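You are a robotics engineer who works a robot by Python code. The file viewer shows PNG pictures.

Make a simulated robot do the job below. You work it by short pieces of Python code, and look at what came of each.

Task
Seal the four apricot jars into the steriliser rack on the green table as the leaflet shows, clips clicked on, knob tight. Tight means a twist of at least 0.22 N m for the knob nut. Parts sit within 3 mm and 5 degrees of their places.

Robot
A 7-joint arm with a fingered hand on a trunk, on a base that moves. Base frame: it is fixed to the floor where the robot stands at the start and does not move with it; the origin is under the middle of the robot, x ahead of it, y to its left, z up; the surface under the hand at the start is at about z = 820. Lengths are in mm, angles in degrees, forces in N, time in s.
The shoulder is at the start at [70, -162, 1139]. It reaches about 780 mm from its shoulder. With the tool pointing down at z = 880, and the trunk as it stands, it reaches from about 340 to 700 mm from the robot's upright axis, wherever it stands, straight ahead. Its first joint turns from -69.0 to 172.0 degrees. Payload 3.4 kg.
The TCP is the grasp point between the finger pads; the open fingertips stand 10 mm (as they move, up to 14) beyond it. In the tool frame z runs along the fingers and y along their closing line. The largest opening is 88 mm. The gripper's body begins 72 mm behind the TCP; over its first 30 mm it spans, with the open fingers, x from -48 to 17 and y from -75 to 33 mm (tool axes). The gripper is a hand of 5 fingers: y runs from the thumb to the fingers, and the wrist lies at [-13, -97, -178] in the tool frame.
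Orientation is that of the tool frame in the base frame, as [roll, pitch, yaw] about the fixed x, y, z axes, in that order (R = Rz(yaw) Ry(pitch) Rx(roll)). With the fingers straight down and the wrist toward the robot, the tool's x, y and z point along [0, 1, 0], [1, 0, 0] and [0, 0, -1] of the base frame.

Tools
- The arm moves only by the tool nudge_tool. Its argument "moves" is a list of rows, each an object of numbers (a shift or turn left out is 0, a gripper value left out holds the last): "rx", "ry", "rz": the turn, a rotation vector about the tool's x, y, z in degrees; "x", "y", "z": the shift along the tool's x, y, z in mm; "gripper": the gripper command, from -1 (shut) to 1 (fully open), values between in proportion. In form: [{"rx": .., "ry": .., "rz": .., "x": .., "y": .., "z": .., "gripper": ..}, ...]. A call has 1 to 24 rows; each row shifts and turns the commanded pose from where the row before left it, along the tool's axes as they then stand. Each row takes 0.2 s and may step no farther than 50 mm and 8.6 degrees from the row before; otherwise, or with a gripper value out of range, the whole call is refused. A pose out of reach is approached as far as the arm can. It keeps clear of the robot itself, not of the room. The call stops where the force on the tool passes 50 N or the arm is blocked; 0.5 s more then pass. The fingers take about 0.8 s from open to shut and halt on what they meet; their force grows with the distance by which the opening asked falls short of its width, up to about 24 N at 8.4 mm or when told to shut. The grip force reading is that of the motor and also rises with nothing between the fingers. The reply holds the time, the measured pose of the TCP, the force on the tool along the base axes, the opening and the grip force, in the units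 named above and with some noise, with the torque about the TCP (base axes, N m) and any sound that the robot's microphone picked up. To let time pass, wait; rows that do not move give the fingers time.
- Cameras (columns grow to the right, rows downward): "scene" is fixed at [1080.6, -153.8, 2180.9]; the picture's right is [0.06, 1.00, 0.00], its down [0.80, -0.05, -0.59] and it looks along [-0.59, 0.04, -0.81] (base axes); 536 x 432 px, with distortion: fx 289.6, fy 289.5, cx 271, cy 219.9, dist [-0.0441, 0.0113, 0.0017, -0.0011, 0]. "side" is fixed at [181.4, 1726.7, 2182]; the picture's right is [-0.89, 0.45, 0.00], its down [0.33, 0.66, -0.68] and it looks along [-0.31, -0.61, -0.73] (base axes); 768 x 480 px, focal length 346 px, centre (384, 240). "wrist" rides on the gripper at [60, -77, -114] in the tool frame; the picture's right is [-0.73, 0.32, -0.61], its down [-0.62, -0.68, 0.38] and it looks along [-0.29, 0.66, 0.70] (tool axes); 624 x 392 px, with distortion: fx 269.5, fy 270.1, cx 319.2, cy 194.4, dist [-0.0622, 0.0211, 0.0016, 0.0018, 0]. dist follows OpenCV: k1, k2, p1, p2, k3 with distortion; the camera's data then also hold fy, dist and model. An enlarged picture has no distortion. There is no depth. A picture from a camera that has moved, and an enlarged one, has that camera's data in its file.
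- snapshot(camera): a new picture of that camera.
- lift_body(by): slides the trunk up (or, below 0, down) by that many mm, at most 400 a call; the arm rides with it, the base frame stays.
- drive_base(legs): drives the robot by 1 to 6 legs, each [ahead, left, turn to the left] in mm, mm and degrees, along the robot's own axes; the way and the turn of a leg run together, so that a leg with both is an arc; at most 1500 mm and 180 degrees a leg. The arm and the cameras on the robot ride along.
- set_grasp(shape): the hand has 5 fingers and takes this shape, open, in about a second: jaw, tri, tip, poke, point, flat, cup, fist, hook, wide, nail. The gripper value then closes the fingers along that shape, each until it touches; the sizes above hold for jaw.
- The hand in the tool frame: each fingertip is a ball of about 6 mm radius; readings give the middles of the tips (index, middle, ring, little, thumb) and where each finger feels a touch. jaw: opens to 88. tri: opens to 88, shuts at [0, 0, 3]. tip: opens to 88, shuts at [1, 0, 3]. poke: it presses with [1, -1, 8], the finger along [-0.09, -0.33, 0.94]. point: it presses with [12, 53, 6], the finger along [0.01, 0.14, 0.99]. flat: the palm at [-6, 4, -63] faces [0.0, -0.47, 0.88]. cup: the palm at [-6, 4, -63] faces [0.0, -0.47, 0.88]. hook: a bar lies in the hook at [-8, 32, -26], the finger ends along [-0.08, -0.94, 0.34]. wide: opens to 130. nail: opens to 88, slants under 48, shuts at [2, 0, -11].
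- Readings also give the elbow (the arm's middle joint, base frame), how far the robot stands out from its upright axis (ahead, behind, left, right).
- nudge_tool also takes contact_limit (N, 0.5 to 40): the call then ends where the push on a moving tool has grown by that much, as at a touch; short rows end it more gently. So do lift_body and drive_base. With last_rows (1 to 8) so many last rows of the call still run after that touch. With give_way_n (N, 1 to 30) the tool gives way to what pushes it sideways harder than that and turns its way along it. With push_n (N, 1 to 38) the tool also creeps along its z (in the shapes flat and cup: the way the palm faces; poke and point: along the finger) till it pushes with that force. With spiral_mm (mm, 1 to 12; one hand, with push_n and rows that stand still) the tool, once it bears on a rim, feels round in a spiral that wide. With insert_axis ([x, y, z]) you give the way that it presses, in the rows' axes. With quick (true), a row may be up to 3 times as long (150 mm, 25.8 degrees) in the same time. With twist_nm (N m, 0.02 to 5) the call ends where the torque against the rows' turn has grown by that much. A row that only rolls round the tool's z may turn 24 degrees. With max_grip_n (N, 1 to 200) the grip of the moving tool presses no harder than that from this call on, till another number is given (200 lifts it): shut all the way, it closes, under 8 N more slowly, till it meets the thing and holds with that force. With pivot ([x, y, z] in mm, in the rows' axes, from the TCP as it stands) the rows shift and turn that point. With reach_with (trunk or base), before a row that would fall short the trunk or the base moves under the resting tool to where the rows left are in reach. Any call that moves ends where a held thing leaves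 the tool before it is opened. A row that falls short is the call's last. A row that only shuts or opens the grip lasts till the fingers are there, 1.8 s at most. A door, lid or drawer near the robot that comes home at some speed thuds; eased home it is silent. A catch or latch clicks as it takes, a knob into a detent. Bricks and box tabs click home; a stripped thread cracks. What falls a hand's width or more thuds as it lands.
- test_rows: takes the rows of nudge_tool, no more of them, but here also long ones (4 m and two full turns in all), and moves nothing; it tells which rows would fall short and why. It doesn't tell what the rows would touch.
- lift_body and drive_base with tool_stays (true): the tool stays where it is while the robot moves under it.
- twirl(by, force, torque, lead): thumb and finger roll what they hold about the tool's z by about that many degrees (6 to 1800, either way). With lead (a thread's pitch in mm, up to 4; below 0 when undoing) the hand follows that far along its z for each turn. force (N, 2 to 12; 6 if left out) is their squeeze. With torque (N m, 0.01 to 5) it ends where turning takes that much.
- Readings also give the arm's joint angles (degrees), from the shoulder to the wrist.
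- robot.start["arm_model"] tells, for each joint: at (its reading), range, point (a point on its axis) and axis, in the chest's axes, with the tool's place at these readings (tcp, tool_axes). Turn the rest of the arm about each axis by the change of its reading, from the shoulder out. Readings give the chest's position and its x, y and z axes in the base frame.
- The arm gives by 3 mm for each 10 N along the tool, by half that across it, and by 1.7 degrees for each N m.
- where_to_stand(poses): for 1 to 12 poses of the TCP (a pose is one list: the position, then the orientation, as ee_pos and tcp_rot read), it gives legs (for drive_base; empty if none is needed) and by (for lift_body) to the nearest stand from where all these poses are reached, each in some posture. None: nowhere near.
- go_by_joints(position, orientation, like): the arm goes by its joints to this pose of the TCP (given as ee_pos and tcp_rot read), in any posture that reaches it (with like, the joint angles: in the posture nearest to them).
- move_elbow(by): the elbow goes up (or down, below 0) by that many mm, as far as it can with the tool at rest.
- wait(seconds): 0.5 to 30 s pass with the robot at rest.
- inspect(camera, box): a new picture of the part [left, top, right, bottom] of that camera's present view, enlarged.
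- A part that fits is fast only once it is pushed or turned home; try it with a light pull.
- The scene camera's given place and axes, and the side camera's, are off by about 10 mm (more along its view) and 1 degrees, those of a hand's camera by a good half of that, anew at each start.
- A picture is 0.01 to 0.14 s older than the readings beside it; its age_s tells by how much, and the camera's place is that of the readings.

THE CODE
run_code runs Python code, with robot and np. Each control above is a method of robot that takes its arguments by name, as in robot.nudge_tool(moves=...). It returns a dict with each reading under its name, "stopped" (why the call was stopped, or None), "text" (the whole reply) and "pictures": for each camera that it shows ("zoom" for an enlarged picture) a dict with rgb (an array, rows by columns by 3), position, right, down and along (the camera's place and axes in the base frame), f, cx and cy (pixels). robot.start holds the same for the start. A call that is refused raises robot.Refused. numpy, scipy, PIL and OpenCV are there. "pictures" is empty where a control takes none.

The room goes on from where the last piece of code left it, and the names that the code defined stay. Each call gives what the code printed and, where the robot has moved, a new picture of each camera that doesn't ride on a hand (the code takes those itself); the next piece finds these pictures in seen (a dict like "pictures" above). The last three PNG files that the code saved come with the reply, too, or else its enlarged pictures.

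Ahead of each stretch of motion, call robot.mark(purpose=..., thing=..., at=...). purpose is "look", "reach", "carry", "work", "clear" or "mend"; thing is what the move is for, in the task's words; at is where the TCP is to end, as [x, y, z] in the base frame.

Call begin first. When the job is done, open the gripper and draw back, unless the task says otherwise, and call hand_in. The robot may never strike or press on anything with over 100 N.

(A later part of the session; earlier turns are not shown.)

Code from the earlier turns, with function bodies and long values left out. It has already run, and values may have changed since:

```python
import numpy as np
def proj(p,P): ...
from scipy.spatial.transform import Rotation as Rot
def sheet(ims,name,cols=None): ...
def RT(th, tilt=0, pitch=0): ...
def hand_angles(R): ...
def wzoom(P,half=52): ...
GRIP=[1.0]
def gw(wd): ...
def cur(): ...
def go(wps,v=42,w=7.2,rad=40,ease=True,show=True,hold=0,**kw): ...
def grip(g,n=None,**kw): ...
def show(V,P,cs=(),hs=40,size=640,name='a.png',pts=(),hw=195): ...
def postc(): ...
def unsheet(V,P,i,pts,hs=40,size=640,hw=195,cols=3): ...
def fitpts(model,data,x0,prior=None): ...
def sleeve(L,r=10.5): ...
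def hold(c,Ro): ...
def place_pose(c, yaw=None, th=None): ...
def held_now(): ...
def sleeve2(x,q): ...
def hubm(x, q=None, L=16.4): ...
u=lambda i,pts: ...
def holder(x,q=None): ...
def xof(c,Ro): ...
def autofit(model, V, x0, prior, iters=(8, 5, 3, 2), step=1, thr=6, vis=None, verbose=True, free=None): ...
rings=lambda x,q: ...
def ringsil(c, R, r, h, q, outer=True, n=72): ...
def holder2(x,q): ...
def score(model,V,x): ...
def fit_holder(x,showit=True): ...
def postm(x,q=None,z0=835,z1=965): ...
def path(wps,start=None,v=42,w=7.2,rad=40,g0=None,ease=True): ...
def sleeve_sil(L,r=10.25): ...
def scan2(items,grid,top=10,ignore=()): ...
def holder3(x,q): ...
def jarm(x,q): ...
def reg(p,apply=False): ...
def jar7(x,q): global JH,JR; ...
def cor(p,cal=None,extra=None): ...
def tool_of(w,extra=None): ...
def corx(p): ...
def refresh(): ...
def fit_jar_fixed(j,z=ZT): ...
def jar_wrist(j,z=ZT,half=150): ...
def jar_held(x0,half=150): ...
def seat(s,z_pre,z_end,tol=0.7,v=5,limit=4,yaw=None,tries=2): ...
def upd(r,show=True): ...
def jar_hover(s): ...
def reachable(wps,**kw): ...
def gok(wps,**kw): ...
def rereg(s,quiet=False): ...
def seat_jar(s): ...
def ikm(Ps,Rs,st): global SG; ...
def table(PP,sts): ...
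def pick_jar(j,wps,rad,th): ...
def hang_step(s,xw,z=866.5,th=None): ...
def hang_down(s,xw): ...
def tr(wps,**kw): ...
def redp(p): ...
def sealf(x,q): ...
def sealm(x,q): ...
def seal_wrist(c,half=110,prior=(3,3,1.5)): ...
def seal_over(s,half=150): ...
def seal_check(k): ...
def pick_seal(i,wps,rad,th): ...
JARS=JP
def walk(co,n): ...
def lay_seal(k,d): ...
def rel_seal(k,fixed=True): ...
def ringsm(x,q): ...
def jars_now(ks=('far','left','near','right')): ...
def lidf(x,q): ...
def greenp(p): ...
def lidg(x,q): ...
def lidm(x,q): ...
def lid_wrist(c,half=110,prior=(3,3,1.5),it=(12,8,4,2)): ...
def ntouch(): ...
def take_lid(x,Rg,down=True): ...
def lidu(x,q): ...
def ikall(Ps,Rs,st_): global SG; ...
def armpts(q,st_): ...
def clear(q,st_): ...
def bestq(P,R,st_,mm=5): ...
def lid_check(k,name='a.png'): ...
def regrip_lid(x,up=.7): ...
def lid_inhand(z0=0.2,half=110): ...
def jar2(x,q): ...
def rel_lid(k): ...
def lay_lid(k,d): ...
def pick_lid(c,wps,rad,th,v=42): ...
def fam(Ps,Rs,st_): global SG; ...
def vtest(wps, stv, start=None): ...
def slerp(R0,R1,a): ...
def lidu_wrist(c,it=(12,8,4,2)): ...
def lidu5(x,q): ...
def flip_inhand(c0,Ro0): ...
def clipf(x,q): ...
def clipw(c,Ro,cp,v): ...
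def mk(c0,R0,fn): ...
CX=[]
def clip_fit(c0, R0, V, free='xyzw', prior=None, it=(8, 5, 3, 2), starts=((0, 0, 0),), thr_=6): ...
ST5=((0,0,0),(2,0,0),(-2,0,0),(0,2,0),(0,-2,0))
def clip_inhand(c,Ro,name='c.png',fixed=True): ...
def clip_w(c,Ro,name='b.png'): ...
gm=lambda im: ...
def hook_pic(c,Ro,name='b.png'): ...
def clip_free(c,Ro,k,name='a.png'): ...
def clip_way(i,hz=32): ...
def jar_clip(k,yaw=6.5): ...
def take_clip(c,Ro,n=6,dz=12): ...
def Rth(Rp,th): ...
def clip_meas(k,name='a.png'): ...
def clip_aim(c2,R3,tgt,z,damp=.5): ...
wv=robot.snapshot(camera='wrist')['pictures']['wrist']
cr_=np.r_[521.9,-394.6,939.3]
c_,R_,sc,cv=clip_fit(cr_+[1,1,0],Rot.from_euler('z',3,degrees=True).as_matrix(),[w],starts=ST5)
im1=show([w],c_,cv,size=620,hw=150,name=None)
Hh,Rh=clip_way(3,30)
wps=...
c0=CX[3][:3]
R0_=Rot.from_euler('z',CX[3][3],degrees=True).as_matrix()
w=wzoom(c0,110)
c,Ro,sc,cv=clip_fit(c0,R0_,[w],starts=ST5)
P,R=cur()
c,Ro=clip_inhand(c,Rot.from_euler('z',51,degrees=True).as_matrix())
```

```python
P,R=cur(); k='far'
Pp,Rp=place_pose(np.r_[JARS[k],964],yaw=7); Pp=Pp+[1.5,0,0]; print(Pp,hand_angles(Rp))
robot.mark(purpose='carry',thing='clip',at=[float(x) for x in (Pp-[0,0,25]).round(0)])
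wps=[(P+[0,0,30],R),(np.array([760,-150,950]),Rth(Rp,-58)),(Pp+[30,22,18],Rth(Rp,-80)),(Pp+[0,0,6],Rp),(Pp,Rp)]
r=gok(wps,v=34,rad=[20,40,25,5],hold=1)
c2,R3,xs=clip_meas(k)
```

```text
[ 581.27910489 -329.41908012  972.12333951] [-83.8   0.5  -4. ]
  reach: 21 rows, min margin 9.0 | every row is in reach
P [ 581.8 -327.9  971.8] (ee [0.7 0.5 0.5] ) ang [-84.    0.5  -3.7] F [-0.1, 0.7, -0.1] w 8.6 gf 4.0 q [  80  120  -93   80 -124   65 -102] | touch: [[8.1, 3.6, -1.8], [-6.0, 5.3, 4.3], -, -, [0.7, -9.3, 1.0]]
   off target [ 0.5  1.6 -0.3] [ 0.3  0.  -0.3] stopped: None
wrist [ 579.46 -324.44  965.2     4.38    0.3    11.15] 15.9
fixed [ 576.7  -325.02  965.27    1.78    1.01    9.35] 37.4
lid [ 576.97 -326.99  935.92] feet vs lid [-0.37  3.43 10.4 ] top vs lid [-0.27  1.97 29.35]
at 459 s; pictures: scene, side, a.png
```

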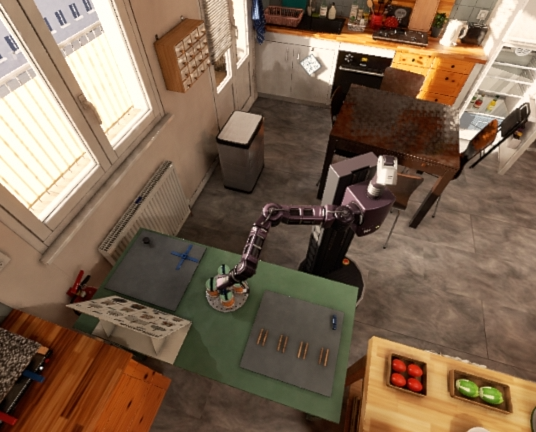

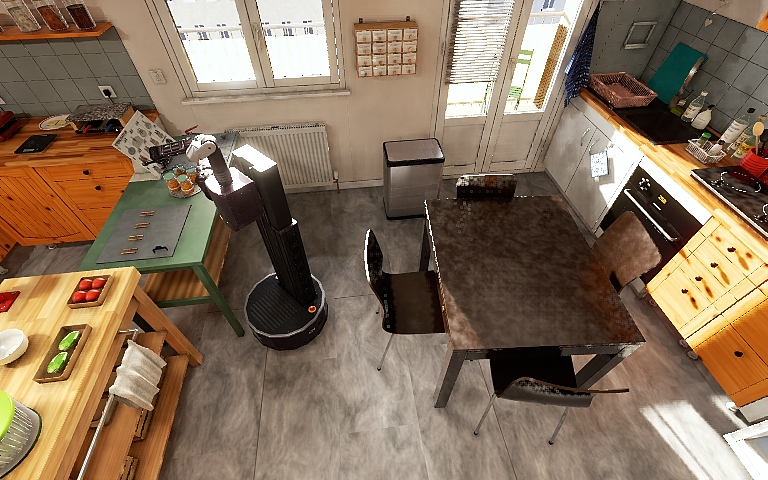

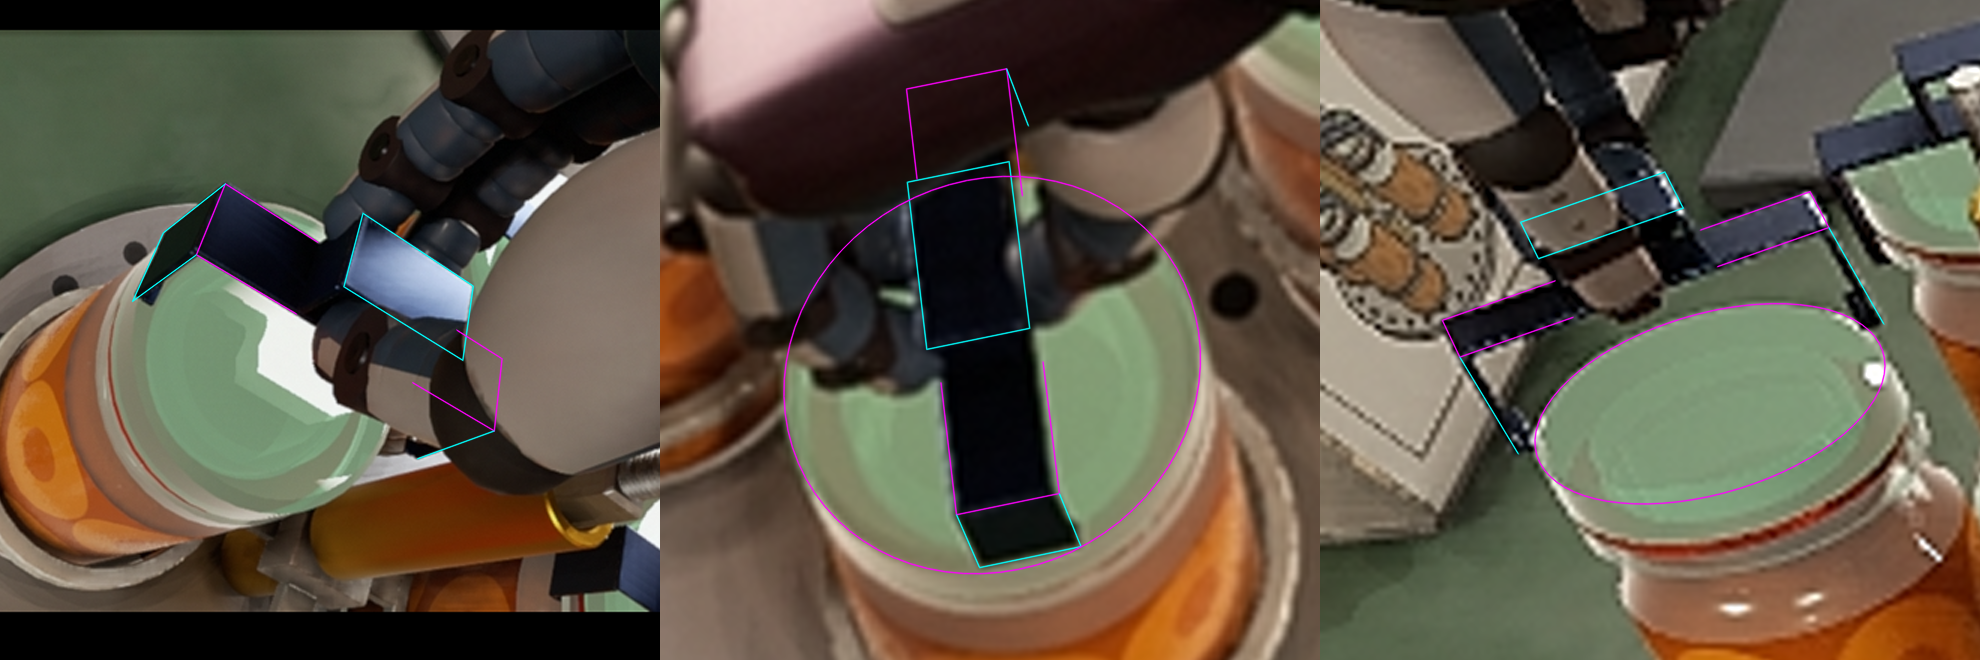

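```python
tgt=np.array([576.8,-327.0]); P1,R1=clip_aim(c2,R3,tgt,959,damp=.7)
r=gok([(P1,R1)],v=4,w=3,hold=2,contact_limit=3,max_grip_n=6.5)
c2,R3,xs=clip_meas(k)
```

```text
in hand [-4.79 -3.76  6.27] [ 0.008  0.118 -0.993]
  reach: 4 rows, min margin 29.0 | every row is in reach
P [ 580.2 -330.4  967.5] (ee [ 1.1 -0.5  0.2] ) ang [-88.    0.3  -7.2] F [-0.8, -0.1, -0.2] w 8.6 gf 5.1 q [  80  119  -95   81 -128   67  -94] | mean force: [-0.12, -0.12, 0.24] | touch: [[8.5, 2.7, -1.2], [-6.8, 4.1, 5.2], -, -, [-0.5, -8.9, -0.9]]
   off target [-1.5 -0.5  1.8] [-0.4  0.1  0.1] stopped: None
wrist [ 578.47 -326.96  961.05    0.76   -0.12    6.33] 15.1
fixed [ 576.98 -327.76  959.81   -3.04   -0.97    5.6 ] 36.9
lid [ 577.07 -327.16  935.75] feet vs lid [-0.05 -0.35  5.06] top vs lid [-0.09 -0.6  24.06]
at 460 s; pictures: scene, side, a.png
```

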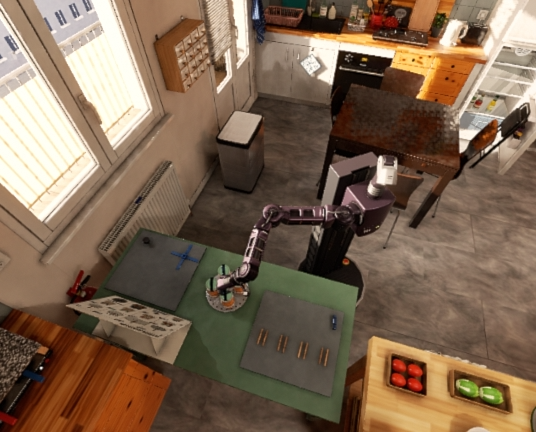

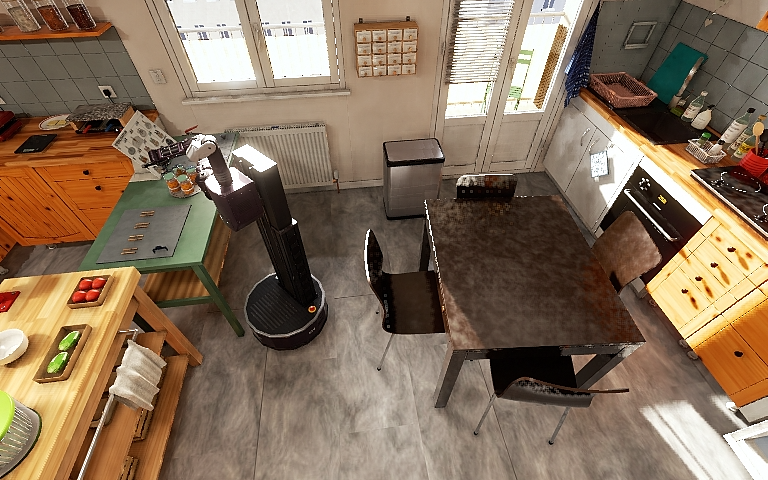

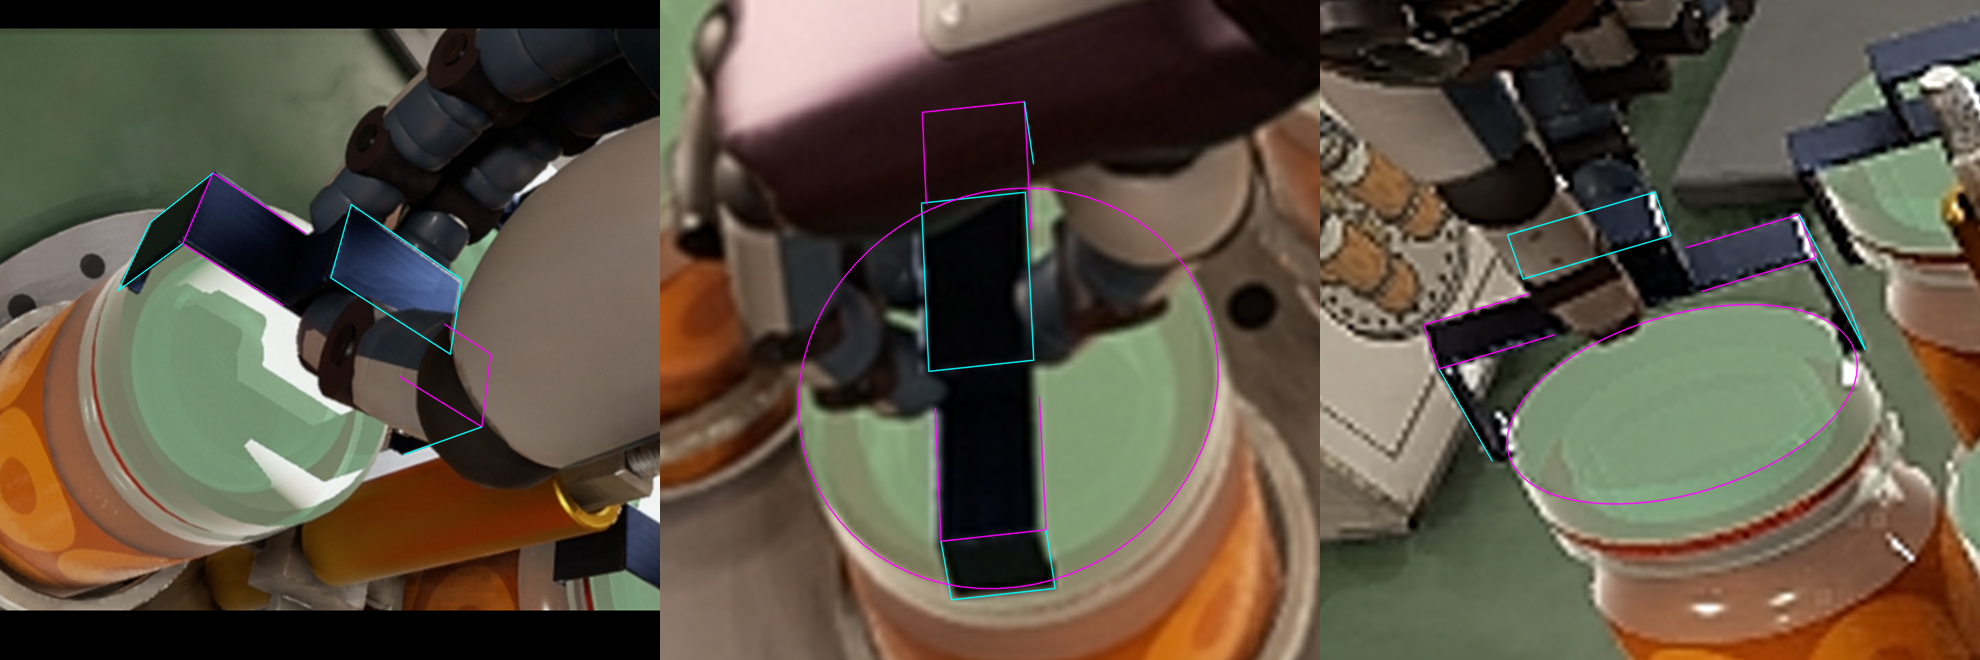

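```python
def clip_press(k,dxy=(0,0),dyaw=0):
    P,R=cur(); Rn=Rot.from_euler('z',dyaw,degrees=True).as_matrix()@R; P1=P+np.r_[dxy,-2.5]; z0=P[2]
    r=go([(P1,Rn),(P1+[0,0,-19.5],Rn)],v=2.8,rad=1,hold=0,contact_limit=3.5)
    if r['stopped'] and z0-cur()[0][2]<15: raise RuntimeError('met something early')
    if 'snap' not in r['text']:
        P,R=cur(); robot.mark(purpose='work',thing='clip',at=[float(x) for x in (P-[0,0,2]).round(0)])
        r=go([(P+[0,0,-7.5],R)],v=1.3,hold=2,contact_limit=13)
    return r
r=clip_press(k,(0,.4),.8)
c2,R3,xs=clip_meas(k)
```

```text
P [ 581.9 -330.1  948.3] (ee [-0.1 -0.3  1.3] ) ang [-87.5   0.5  -7.1] F [0.1, 1.5, 2.1] w 7.4 gf 5.9 q [  82  118 -100   80 -129   64  -92] | touch: [[7.8, 4.1, -2.7], [-7.0, 3.6, 5.2], -, -, [1.1, -9.9, 2.0]] | stopped in row 10: the force on the tool changed by as much as was asked; the commanded pose now lies on the row's line, as far along as the tool got
   off target [ 1.8 -0.1  2.8] [ 0.1 -0.1 -0.3] stopped: stopped in row 10: the force on the tool changed by as much as was asked; the commanded pose now lies on the row's line, as far along as the tool got
P [ 580.9 -330.   946.9] (ee [ 0.8 -0.   0.6] ) ang [-87.6   0.6  -7. ] F [-0.2, -0.2, 3.3] w 8.0 gf 6.5 q [  81  118 -100   80 -129   64  -92] | touch: [[8.4, 4.6, -1.6], [-5.0, 4.7, 5.7], -, -, [1.2, -10.4, 4.0]] | heard: snap | stopped in row 8: the force on the tool changed by as much as was asked; the commanded pose now lies on the row's line, as far along as the tool got
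   off target [-1.   0.1  6.1] [ 0.1 -0.1 -0.1] stopped: stopped in row 8: the force on the tool changed by as much as was asked; the commanded pose now lies on the row's line, as far along as the tool got
wrist [ 579.63 -326.51  940.78    1.2    -0.49    5.87] 15.1
fixed [ 578.05 -327.76  939.5    -0.74    1.17    3.46] 36.7
lid [ 577.42 -327.86  934.66] feet vs lid [  0.79   0.5  -14.16] top vs lid [0.63 0.1  4.84]
at 465 s; pictures: scene, side, a.png
```

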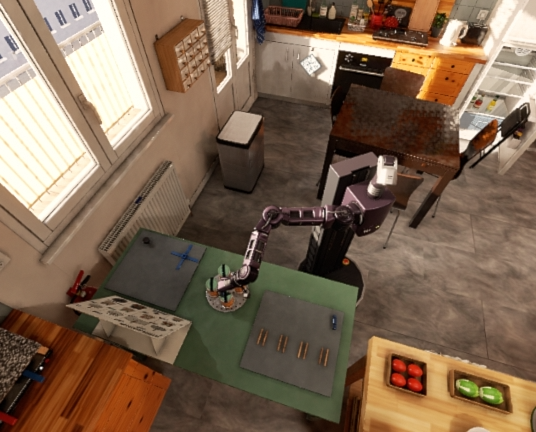

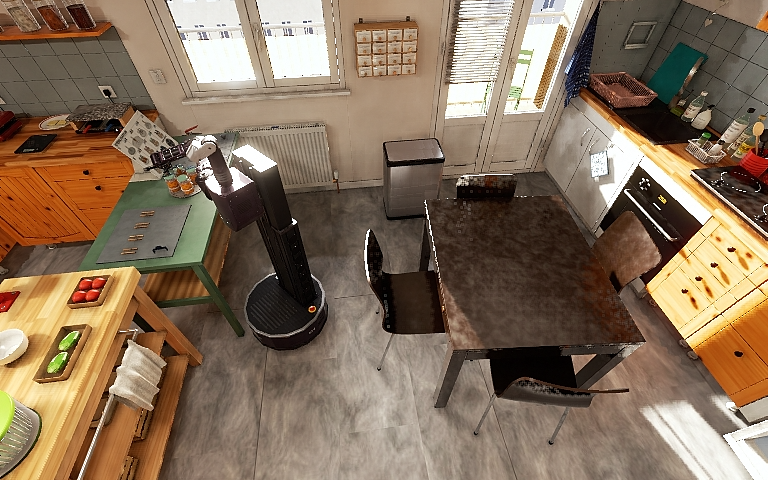

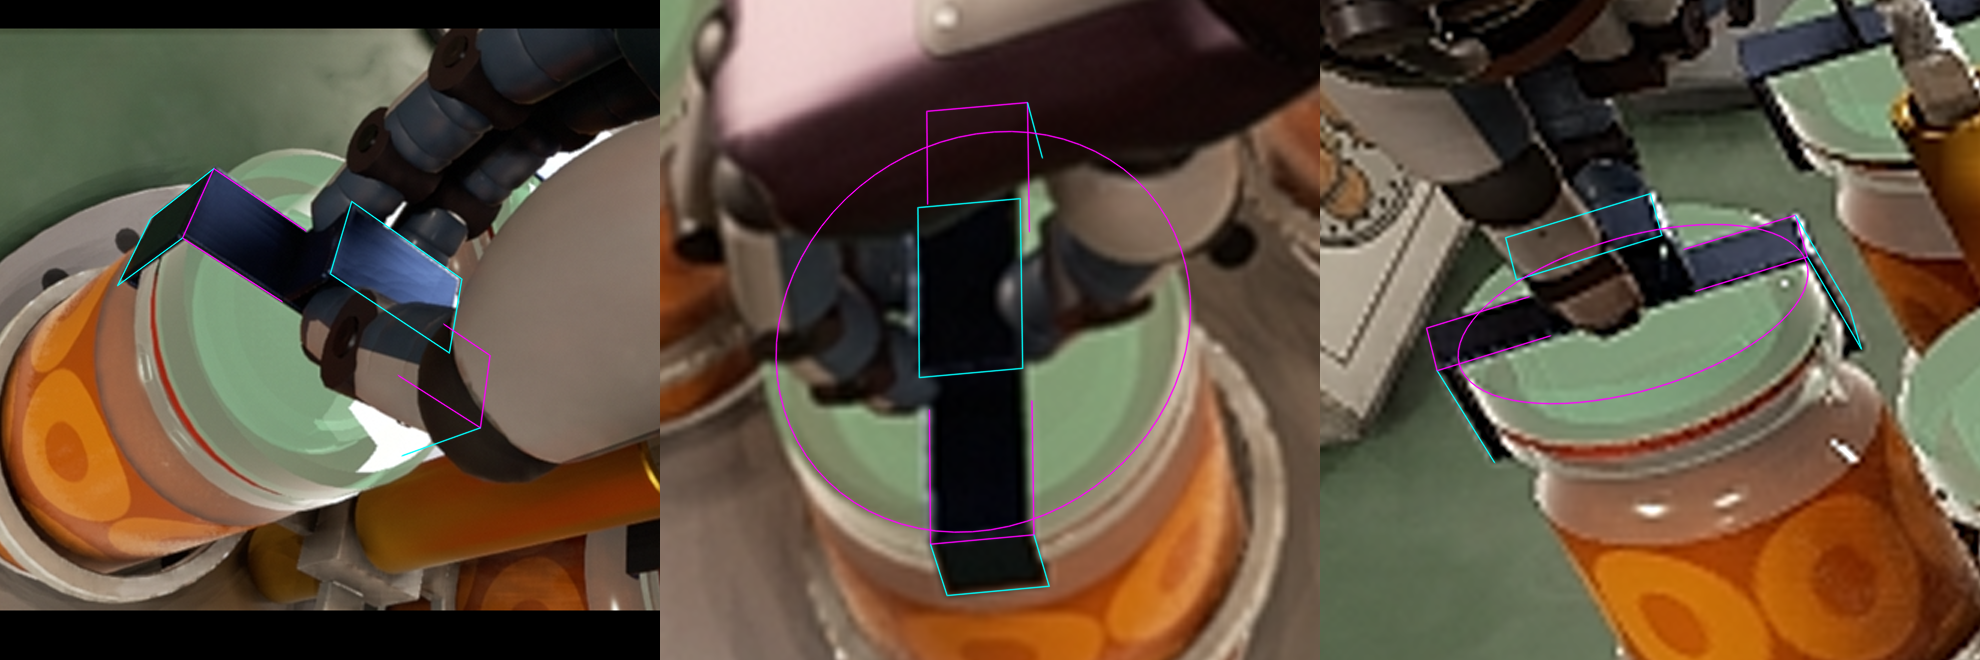

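```python
P,R=cur(); cw=np.r_[c2[:2],P[2]]; D=Rot.from_euler('z',1.5,degrees=True).as_matrix()
r=go([(cw+D@(P-cw)+[-.6,0.2,2.5],D@R)],v=1.0,hold=3)
c2,R3,xs=clip_meas(k)
```

```text
P [ 581.9 -328.6  947.5] (ee [ 0.5 -0.1  0.7] ) ang [-86.    0.7  -7.1] F [0.2, 1.0, -0.3] w 7.9 gf 6.4 q [  81  119 -100   82 -129   63  -93] | mean force: [0.09, -0.1, -0.53] | touch: [[7.5, 5.0, -1.8], [-6.8, 5.8, -1.3], -, -, [1.4, -10.8, 2.9]]
   off target [ 1.5  1.1 -1.9] [-0.1 -0.1  0.1] stopped: None
wrist [ 580.44 -324.92  941.28    0.9    -0.16    6.93] 14.6
fixed [ 578.69 -325.8   939.57   -1.54    1.2     4.97] 37.0
lid [ 578.24 -327.24  935.73] feet vs lid [  0.5    1.74 -15.15] top vs lid [0.45 1.44 3.85]
at 466 s; pictures: scene, side, a.png
```

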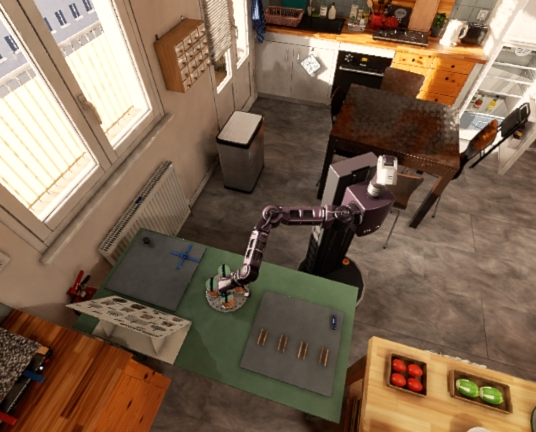

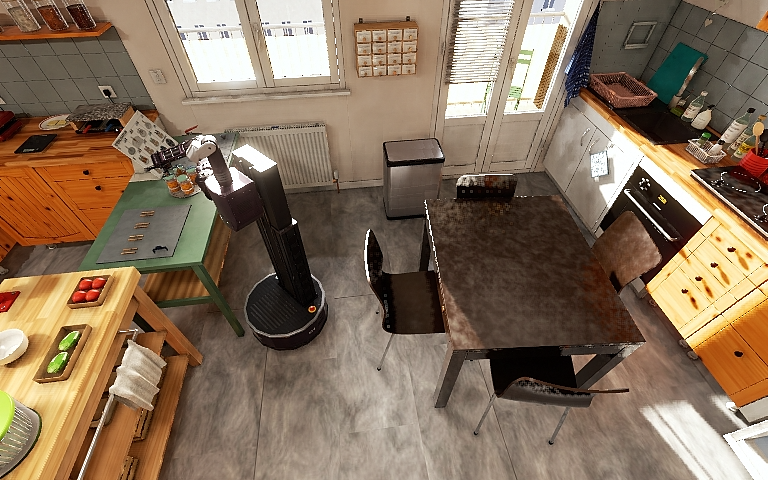

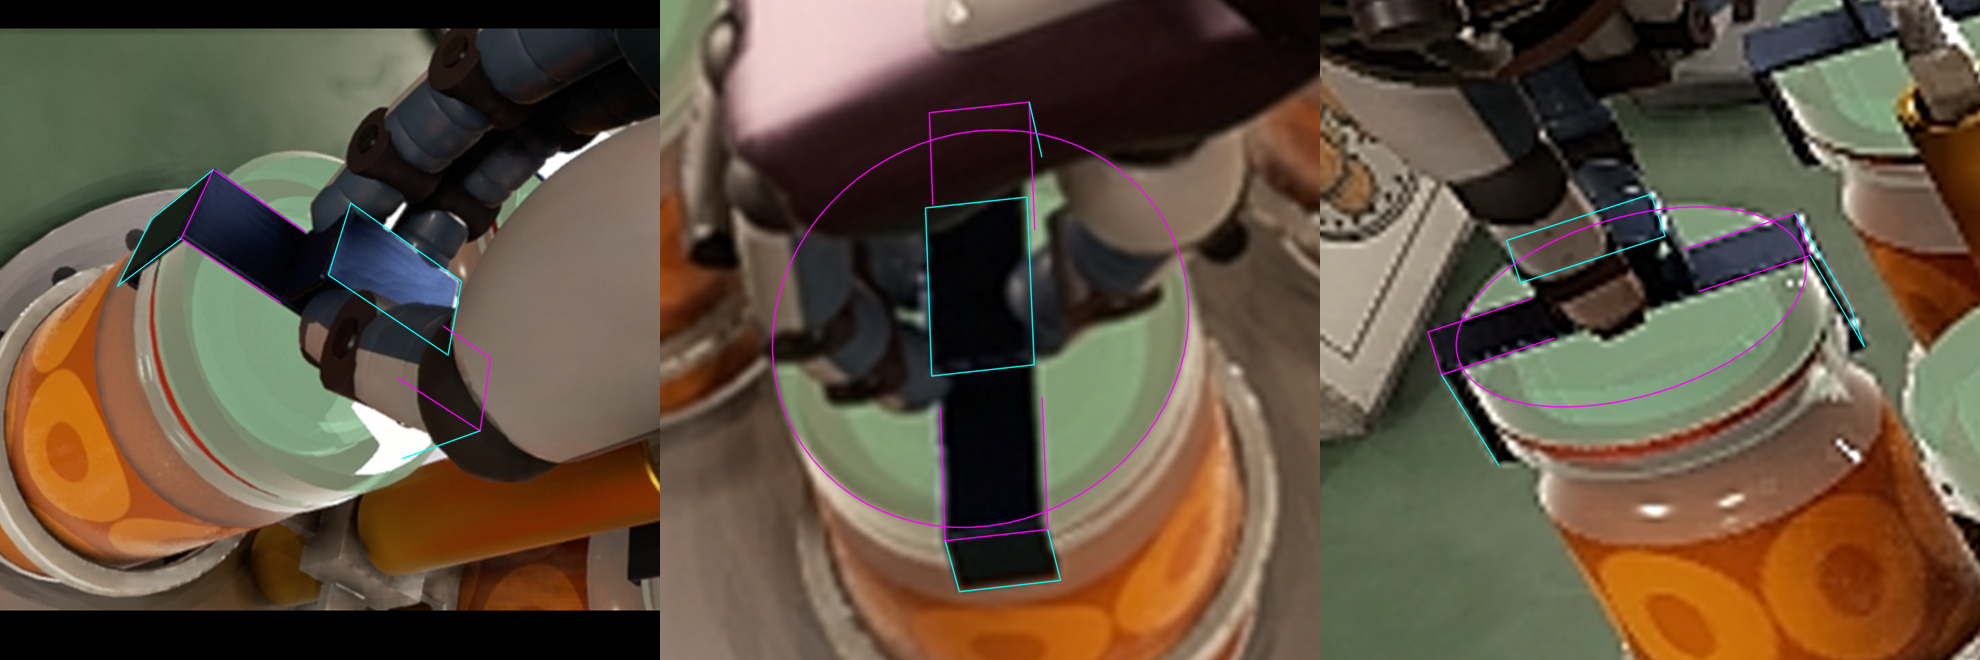

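```python
P,R=cur()
r=go([(P+[-1.8,-.8,1.3],R)],v=1.0,hold=3)
c2,R3,xs=clip_meas(k)
```

```text
P [ 579.9 -329.9  948.3] (ee [0.7 0.2 0.4] ) ang [-86.    0.7  -7.1] F [0.3, 0.2, -3.8] w 7.6 gf 6.7 q [  81  119  -99   82 -129   63  -93] | mean force: [0.41, 0.77, -4.1] | touch: [[7.3, 5.2, -1.0], [-7.3, 5.7, -0.5], -, -, [2.2, -10.6, 2.2]]
   off target [-0.2 -0.5 -0.6] [-0.   0.  -0.1] stopped: None
wrist [ 578.5  -326.11  941.72    0.74    0.2     6.04] 14.1
fixed [ 576.88 -326.68  940.23   -1.94    1.61    4.26] 37.1
lid [ 576.68 -327.96  934.56] feet vs lid [  0.13   1.53 -13.33] top vs lid [0.19 1.28 5.67]
at 468 s; pictures: scene, side, a.png
```

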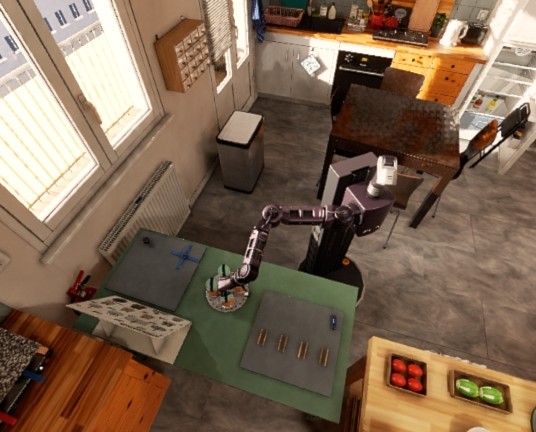

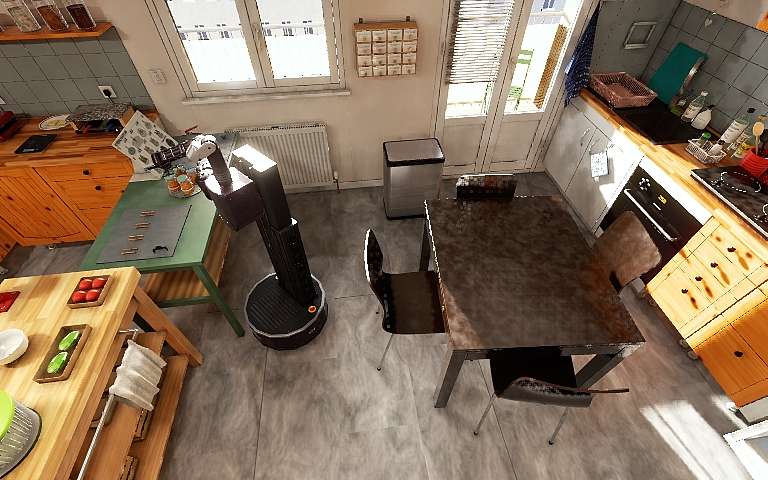

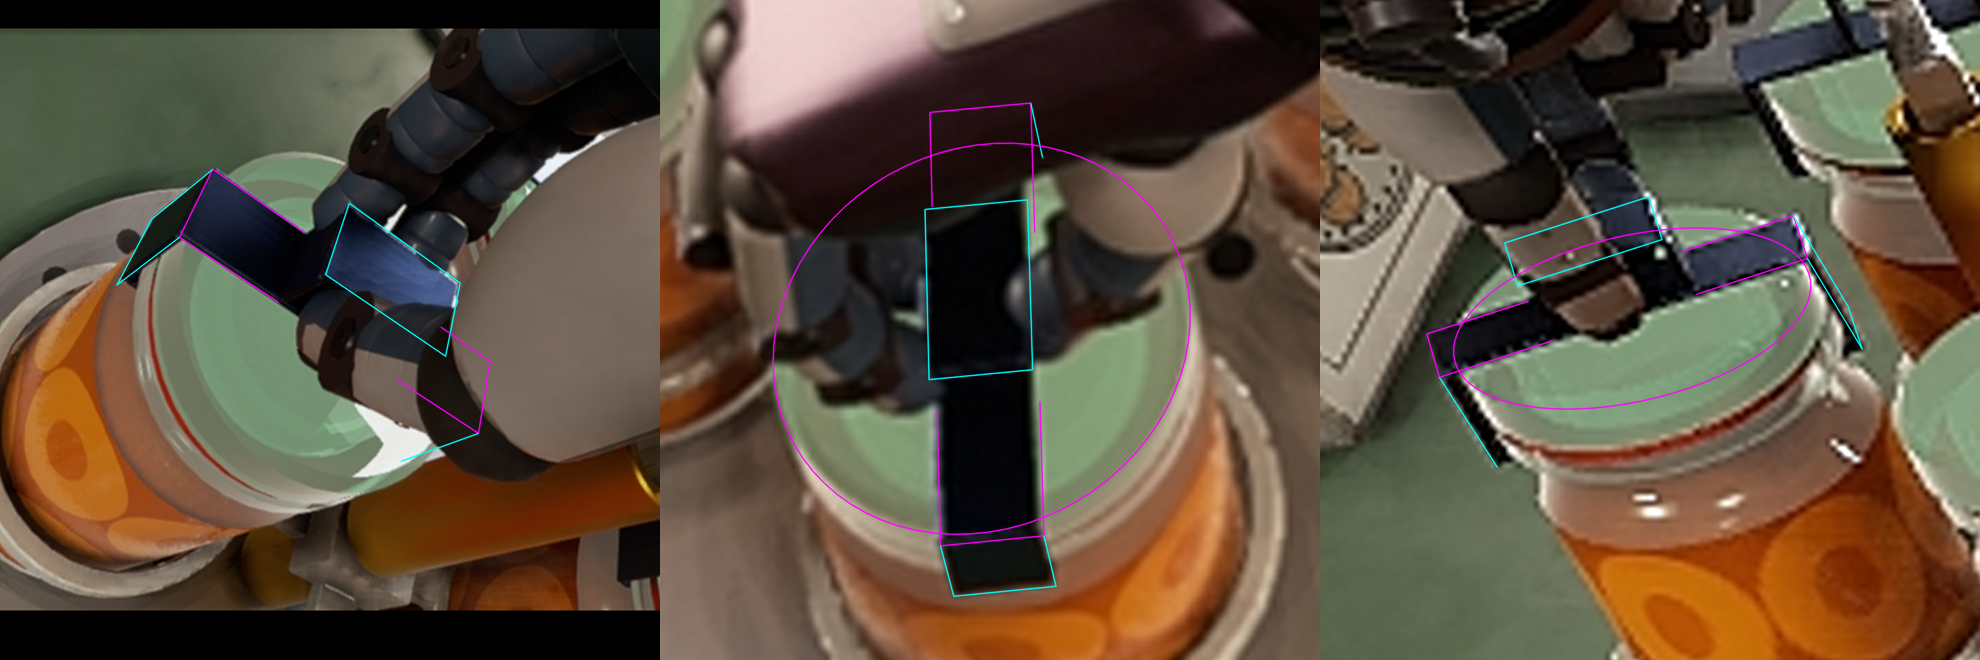

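```python
def let_down(dz=1.3,dxy=(0,0),dyaw=0,cw=None,op=24):
    P,R=cur(); D=Rot.from_euler('z',dyaw,degrees=True).as_matrix(); cw=P if cw is None else np.r_[cw[:2],P[2]]
    Pn=cw+D@(P-cw)+np.r_[dxy,-dz]; d=R.T@(Pn-P); rv=Rot.from_matrix(R.T@D@R).as_rotvec(degrees=True); up=(D@R).T@[0,0,1.5]
    rows=[dict(zip(('x','y','z','rx','ry','rz'),np.r_[d,rv].round(3).tolist())),{'x':0},{'gripper':gw(12)},dict(zip('xyz',up.round(3).tolist()),gripper=gw(op))]
    r=upd(robot.nudge_tool(moves=rows)); GRIP[0]=gw(op); return r
robot.mark(purpose='clear',thing='clip',at=[580,-330,975])
let_down(1.4,dyaw=1.3,cw=c2)
P,R=cur(); cr_=np.array([521.9,-394.6,939.3]); Rr=RT(-87.3); Hr=cr_+[1.5,-1,30]
robot.mark(purpose='mend',thing='clip',at=[523,-396,948])
r=gok([(P+[0,0,24],R),(np.array([566,-385,976]),RT(-87,0,-2)),(Hr+[8,0,4],Rr,gw(28)),(Hr,Rr)],v=20,rad=[8,20,5],hold=1)
w=wzoom(cr_,130); c,Ro,sc,cv=clip_fit(cr_+[1.5,0,0],Rot.from_euler('z',3,degrees=True).as_matrix(),[w],starts=ST5); print(xof(c,Ro).round(2),sc)
sheet(show([w],c,cv,size=620,hw=180,name=None)+jar_clip('far',5),'a.png',3)
```

```text
P [ 580.  -330.8  949.6] (ee [ 0.7 -0.1 -0. ] ) ang [-84.6   0.7  -7. ] F [0.5, -0.4, 0.1] w 26.1 gf 0.0 q [  80  119  -99   82 -129   62  -95] | 
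  reach: 8 rows, min margin 18.0 | every row is in reach
P [ 523.2 -394.6  969.8] (ee [ 0.5 -0.2  0.1] ) ang [-87.4  -0.1  -0.1] F [0.4, -0.7, 0.9] w 28.3 gf 0.0 q [  83  119  -96   59 -112   58 -121] | 
   off target [-0.2  1.   0.5] [-0.2  0.1 -0.1] stopped: None
[ 524.   -395.11  939.08    0.      0.      2.98] 14.566934
far clip [ 576.69 -328.02  939.09    0.      0.      5.67] 43.8 vs slot [ 0.1 -0.5]
   lid vs slot [ 0.  -1.3] z 935.7
at 471 s; pictures: scene, side, a.png
```

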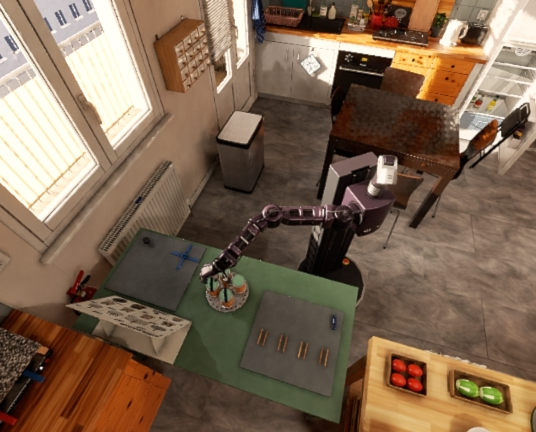

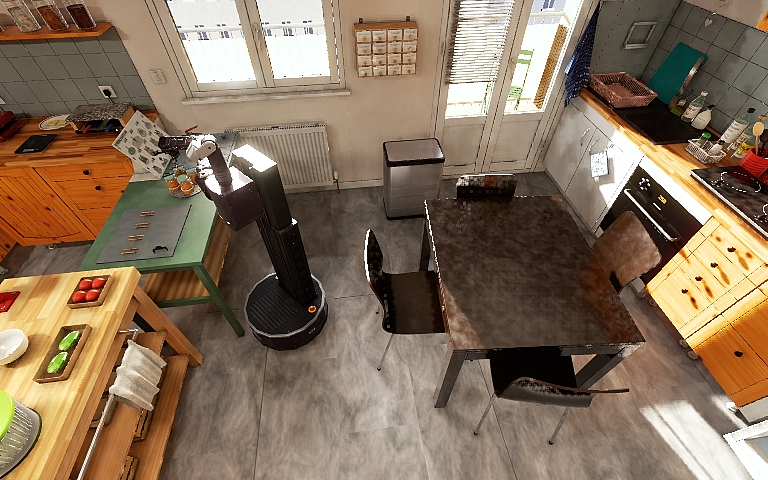

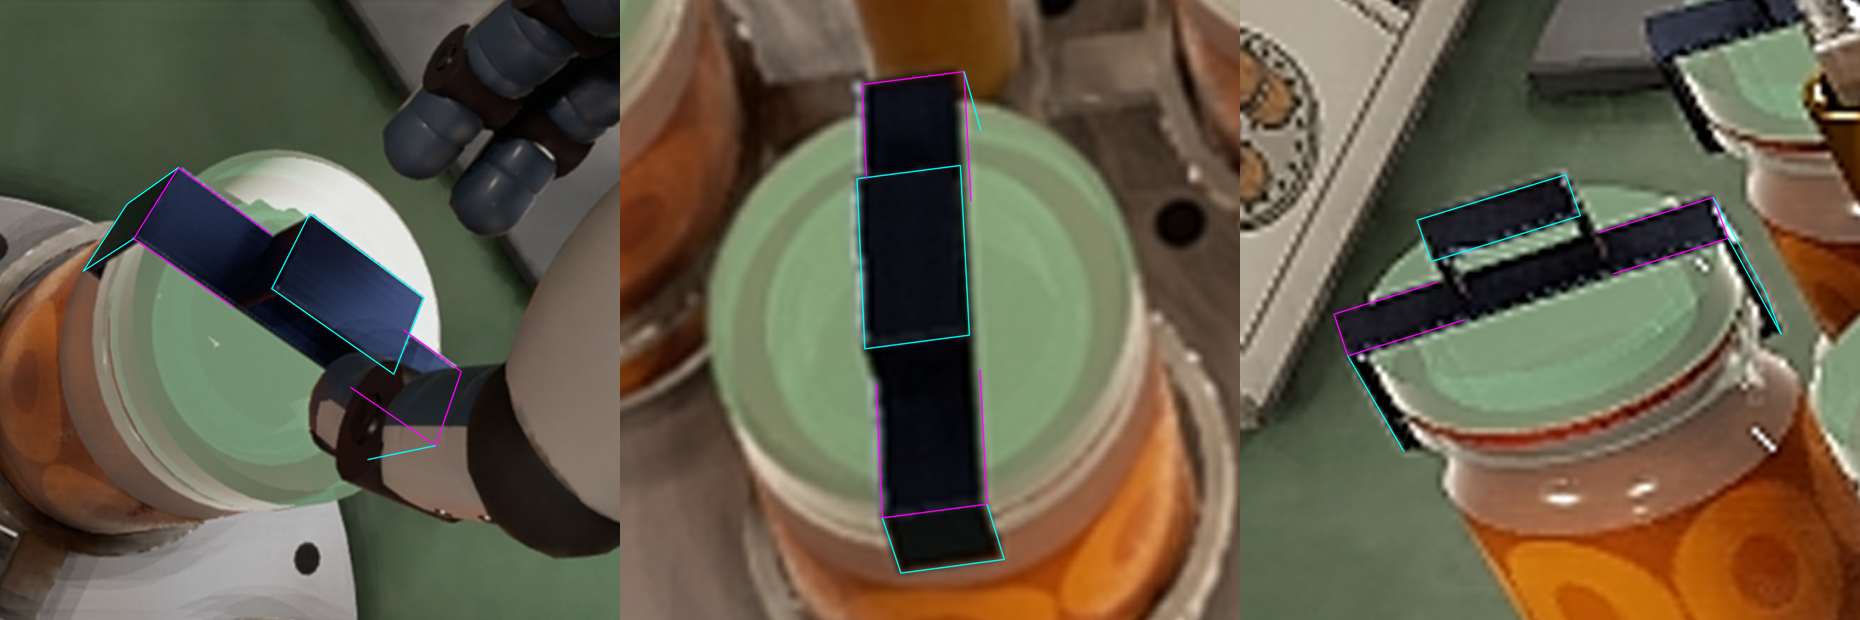

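```python
def loop_grip(c,Ro,th,n=6):
    Rg=RT(th); G=np.r_[c[:2],948.0]+Rg@[0,1.2,0]
    go([(G+[0,0,8],Rg),(G,Rg)],v=6,rad=3,contact_limit=3,hold=1,show=False); P,R=cur(); e=G-P; print('off',e.round(1))
    if np.abs(e).max()>1.7: go([(P+e*.8,R)],v=3,hold=1,show=False); print('off',(G-cur()[0]).round(1))
    grip(-1,n); hold(c,Ro)
loop_grip(c,Ro,-87); k='right'
c2,R3,xs=clip_meas(k)
```

```text
off [-1.2  0.   0.1]
P [ 525.5 -396.5  947.5] (ee [ 1.  -0.8  0.4] ) ang [-86.9  -0.1  -0.2] F [-0.5, 0.1, 0.1] w 8.0 gf 4.2 q [  86  118 -101   57 -113   56 -121] | mean force: [0.15, -0.09, 0.19] | touch: [[9.0, 5.5, 4.0], [-7.8, 6.0, 4.8], -, -, [-0.2, -7.7, -1.7]]
   tips [[6.6, 7.9, 3.7], [-7.1, 8.1, 2.8], [0.0, -10.9, 2.2]]
in hand [-1.41 -1.46  8.38] [-0.002  0.003 -1.   ]
wrist [ 524.74 -395.24  938.76    1.51   -1.4     4.98] 14.6
fixed [ 522.47 -394.54  939.31   -1.14    0.76    2.39] 39.9
lid [ 521.83 -395.26  935.76] feet vs lid [  1.11   1.22 -15.43] top vs lid [0.64 0.72 3.56]
at 475 s; pictures: scene, side, a.png
```

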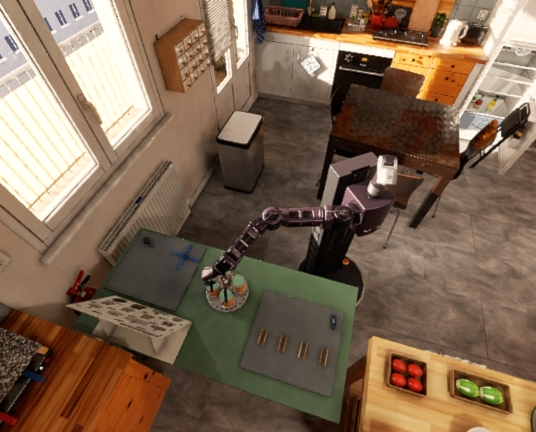

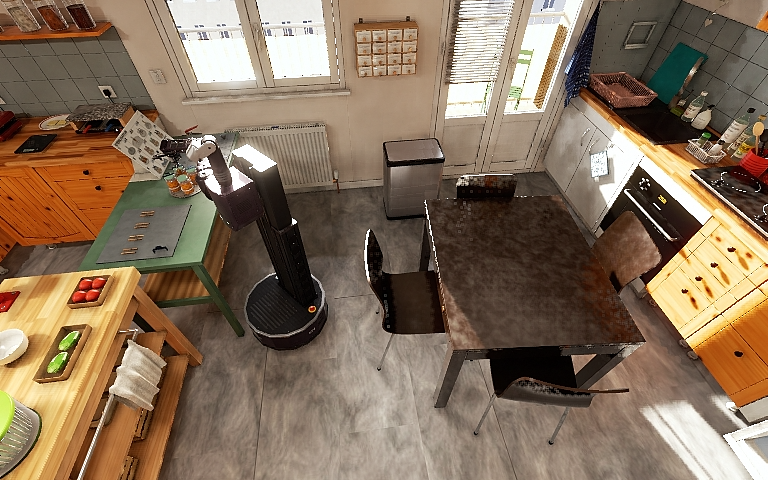

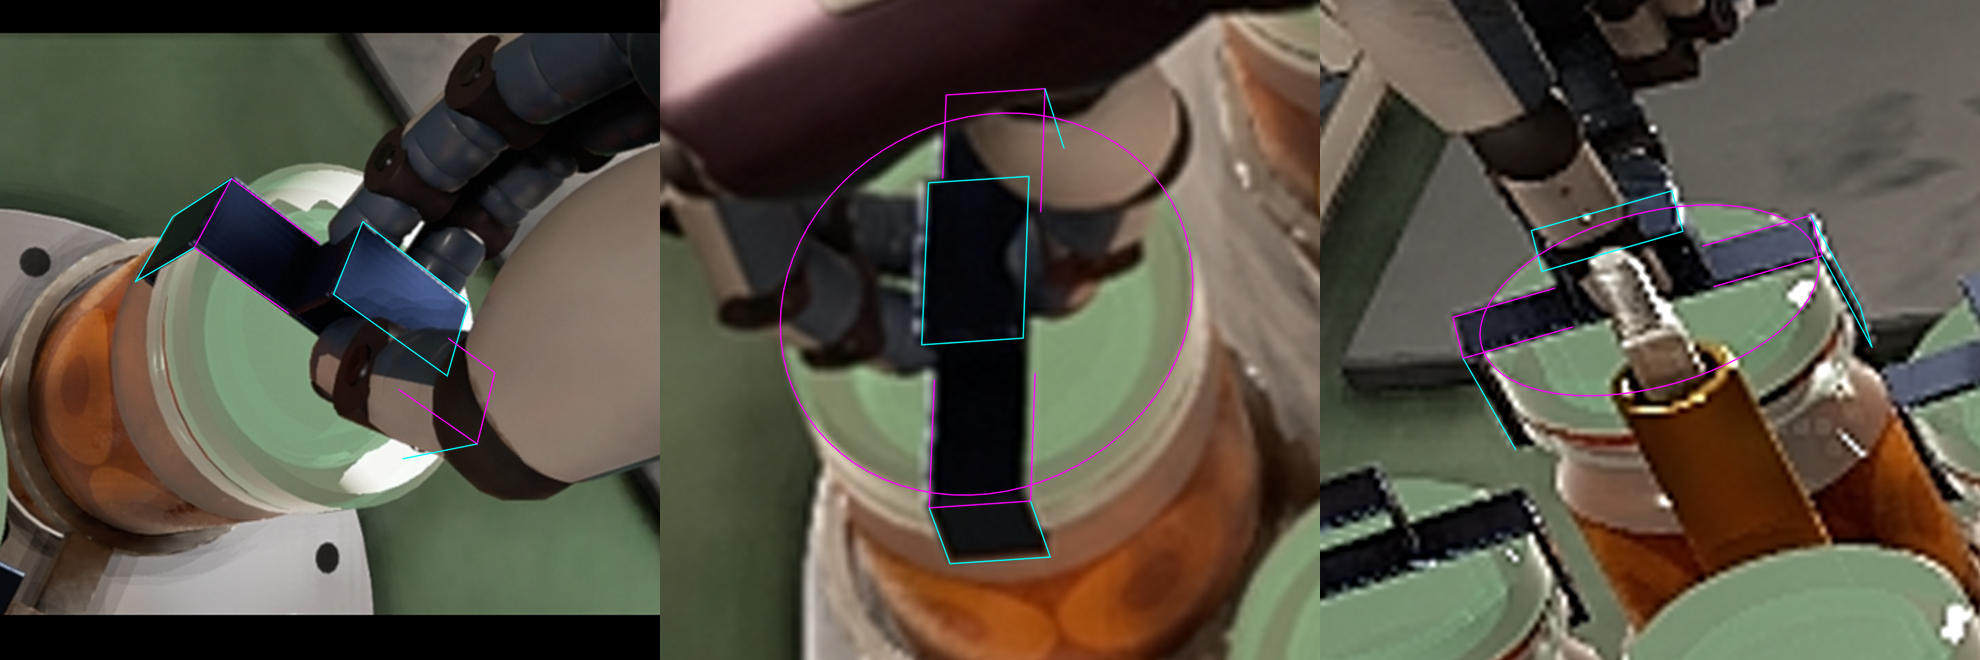

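```python
P,R=cur(); cw=np.r_[c2[:2]+[2,-.6],P[2]]; D=Rot.from_euler('z',4.8,degrees=True).as_matrix()
r=go([(cw+D@(P-cw)+[-.3,-.6,0.6],D@R)],v=1.0,w=1.6,hold=3)
c2,R3,xs=clip_meas(k)
```

```text
P [ 523.2 -397.2  949.1] (ee [ 0.6 -0.4  0.2] ) ang [-82.   -0.    0.1] F [-0.4, 0.4, -0.9] w 7.6 gf 3.9 q [  87  119 -101   57 -111   53 -127] | mean force: [-0.04, -0.11, -0.17] | touch: [[9.2, 5.7, 2.7], [-9.0, 7.0, 1.3], -, -, [-0.7, -8.0, -1.3]]
   off target [-2.1 -0.2  1. ] [ 0.2 -0.1  0.1] stopped: None
wrist [ 521.89 -396.29  940.18    2.56   -1.22   10.28] 15.2
fixed [ 520.44 -396.52  939.01   -3.21   -2.25   10.05] 39.4
lid [ 523.33 -395.11  935.67] feet vs lid [ -2.49  -0.56 -15.64] top vs lid [-2.89 -1.41  3.34]
at 478 s; pictures: scene, side, a.png
```

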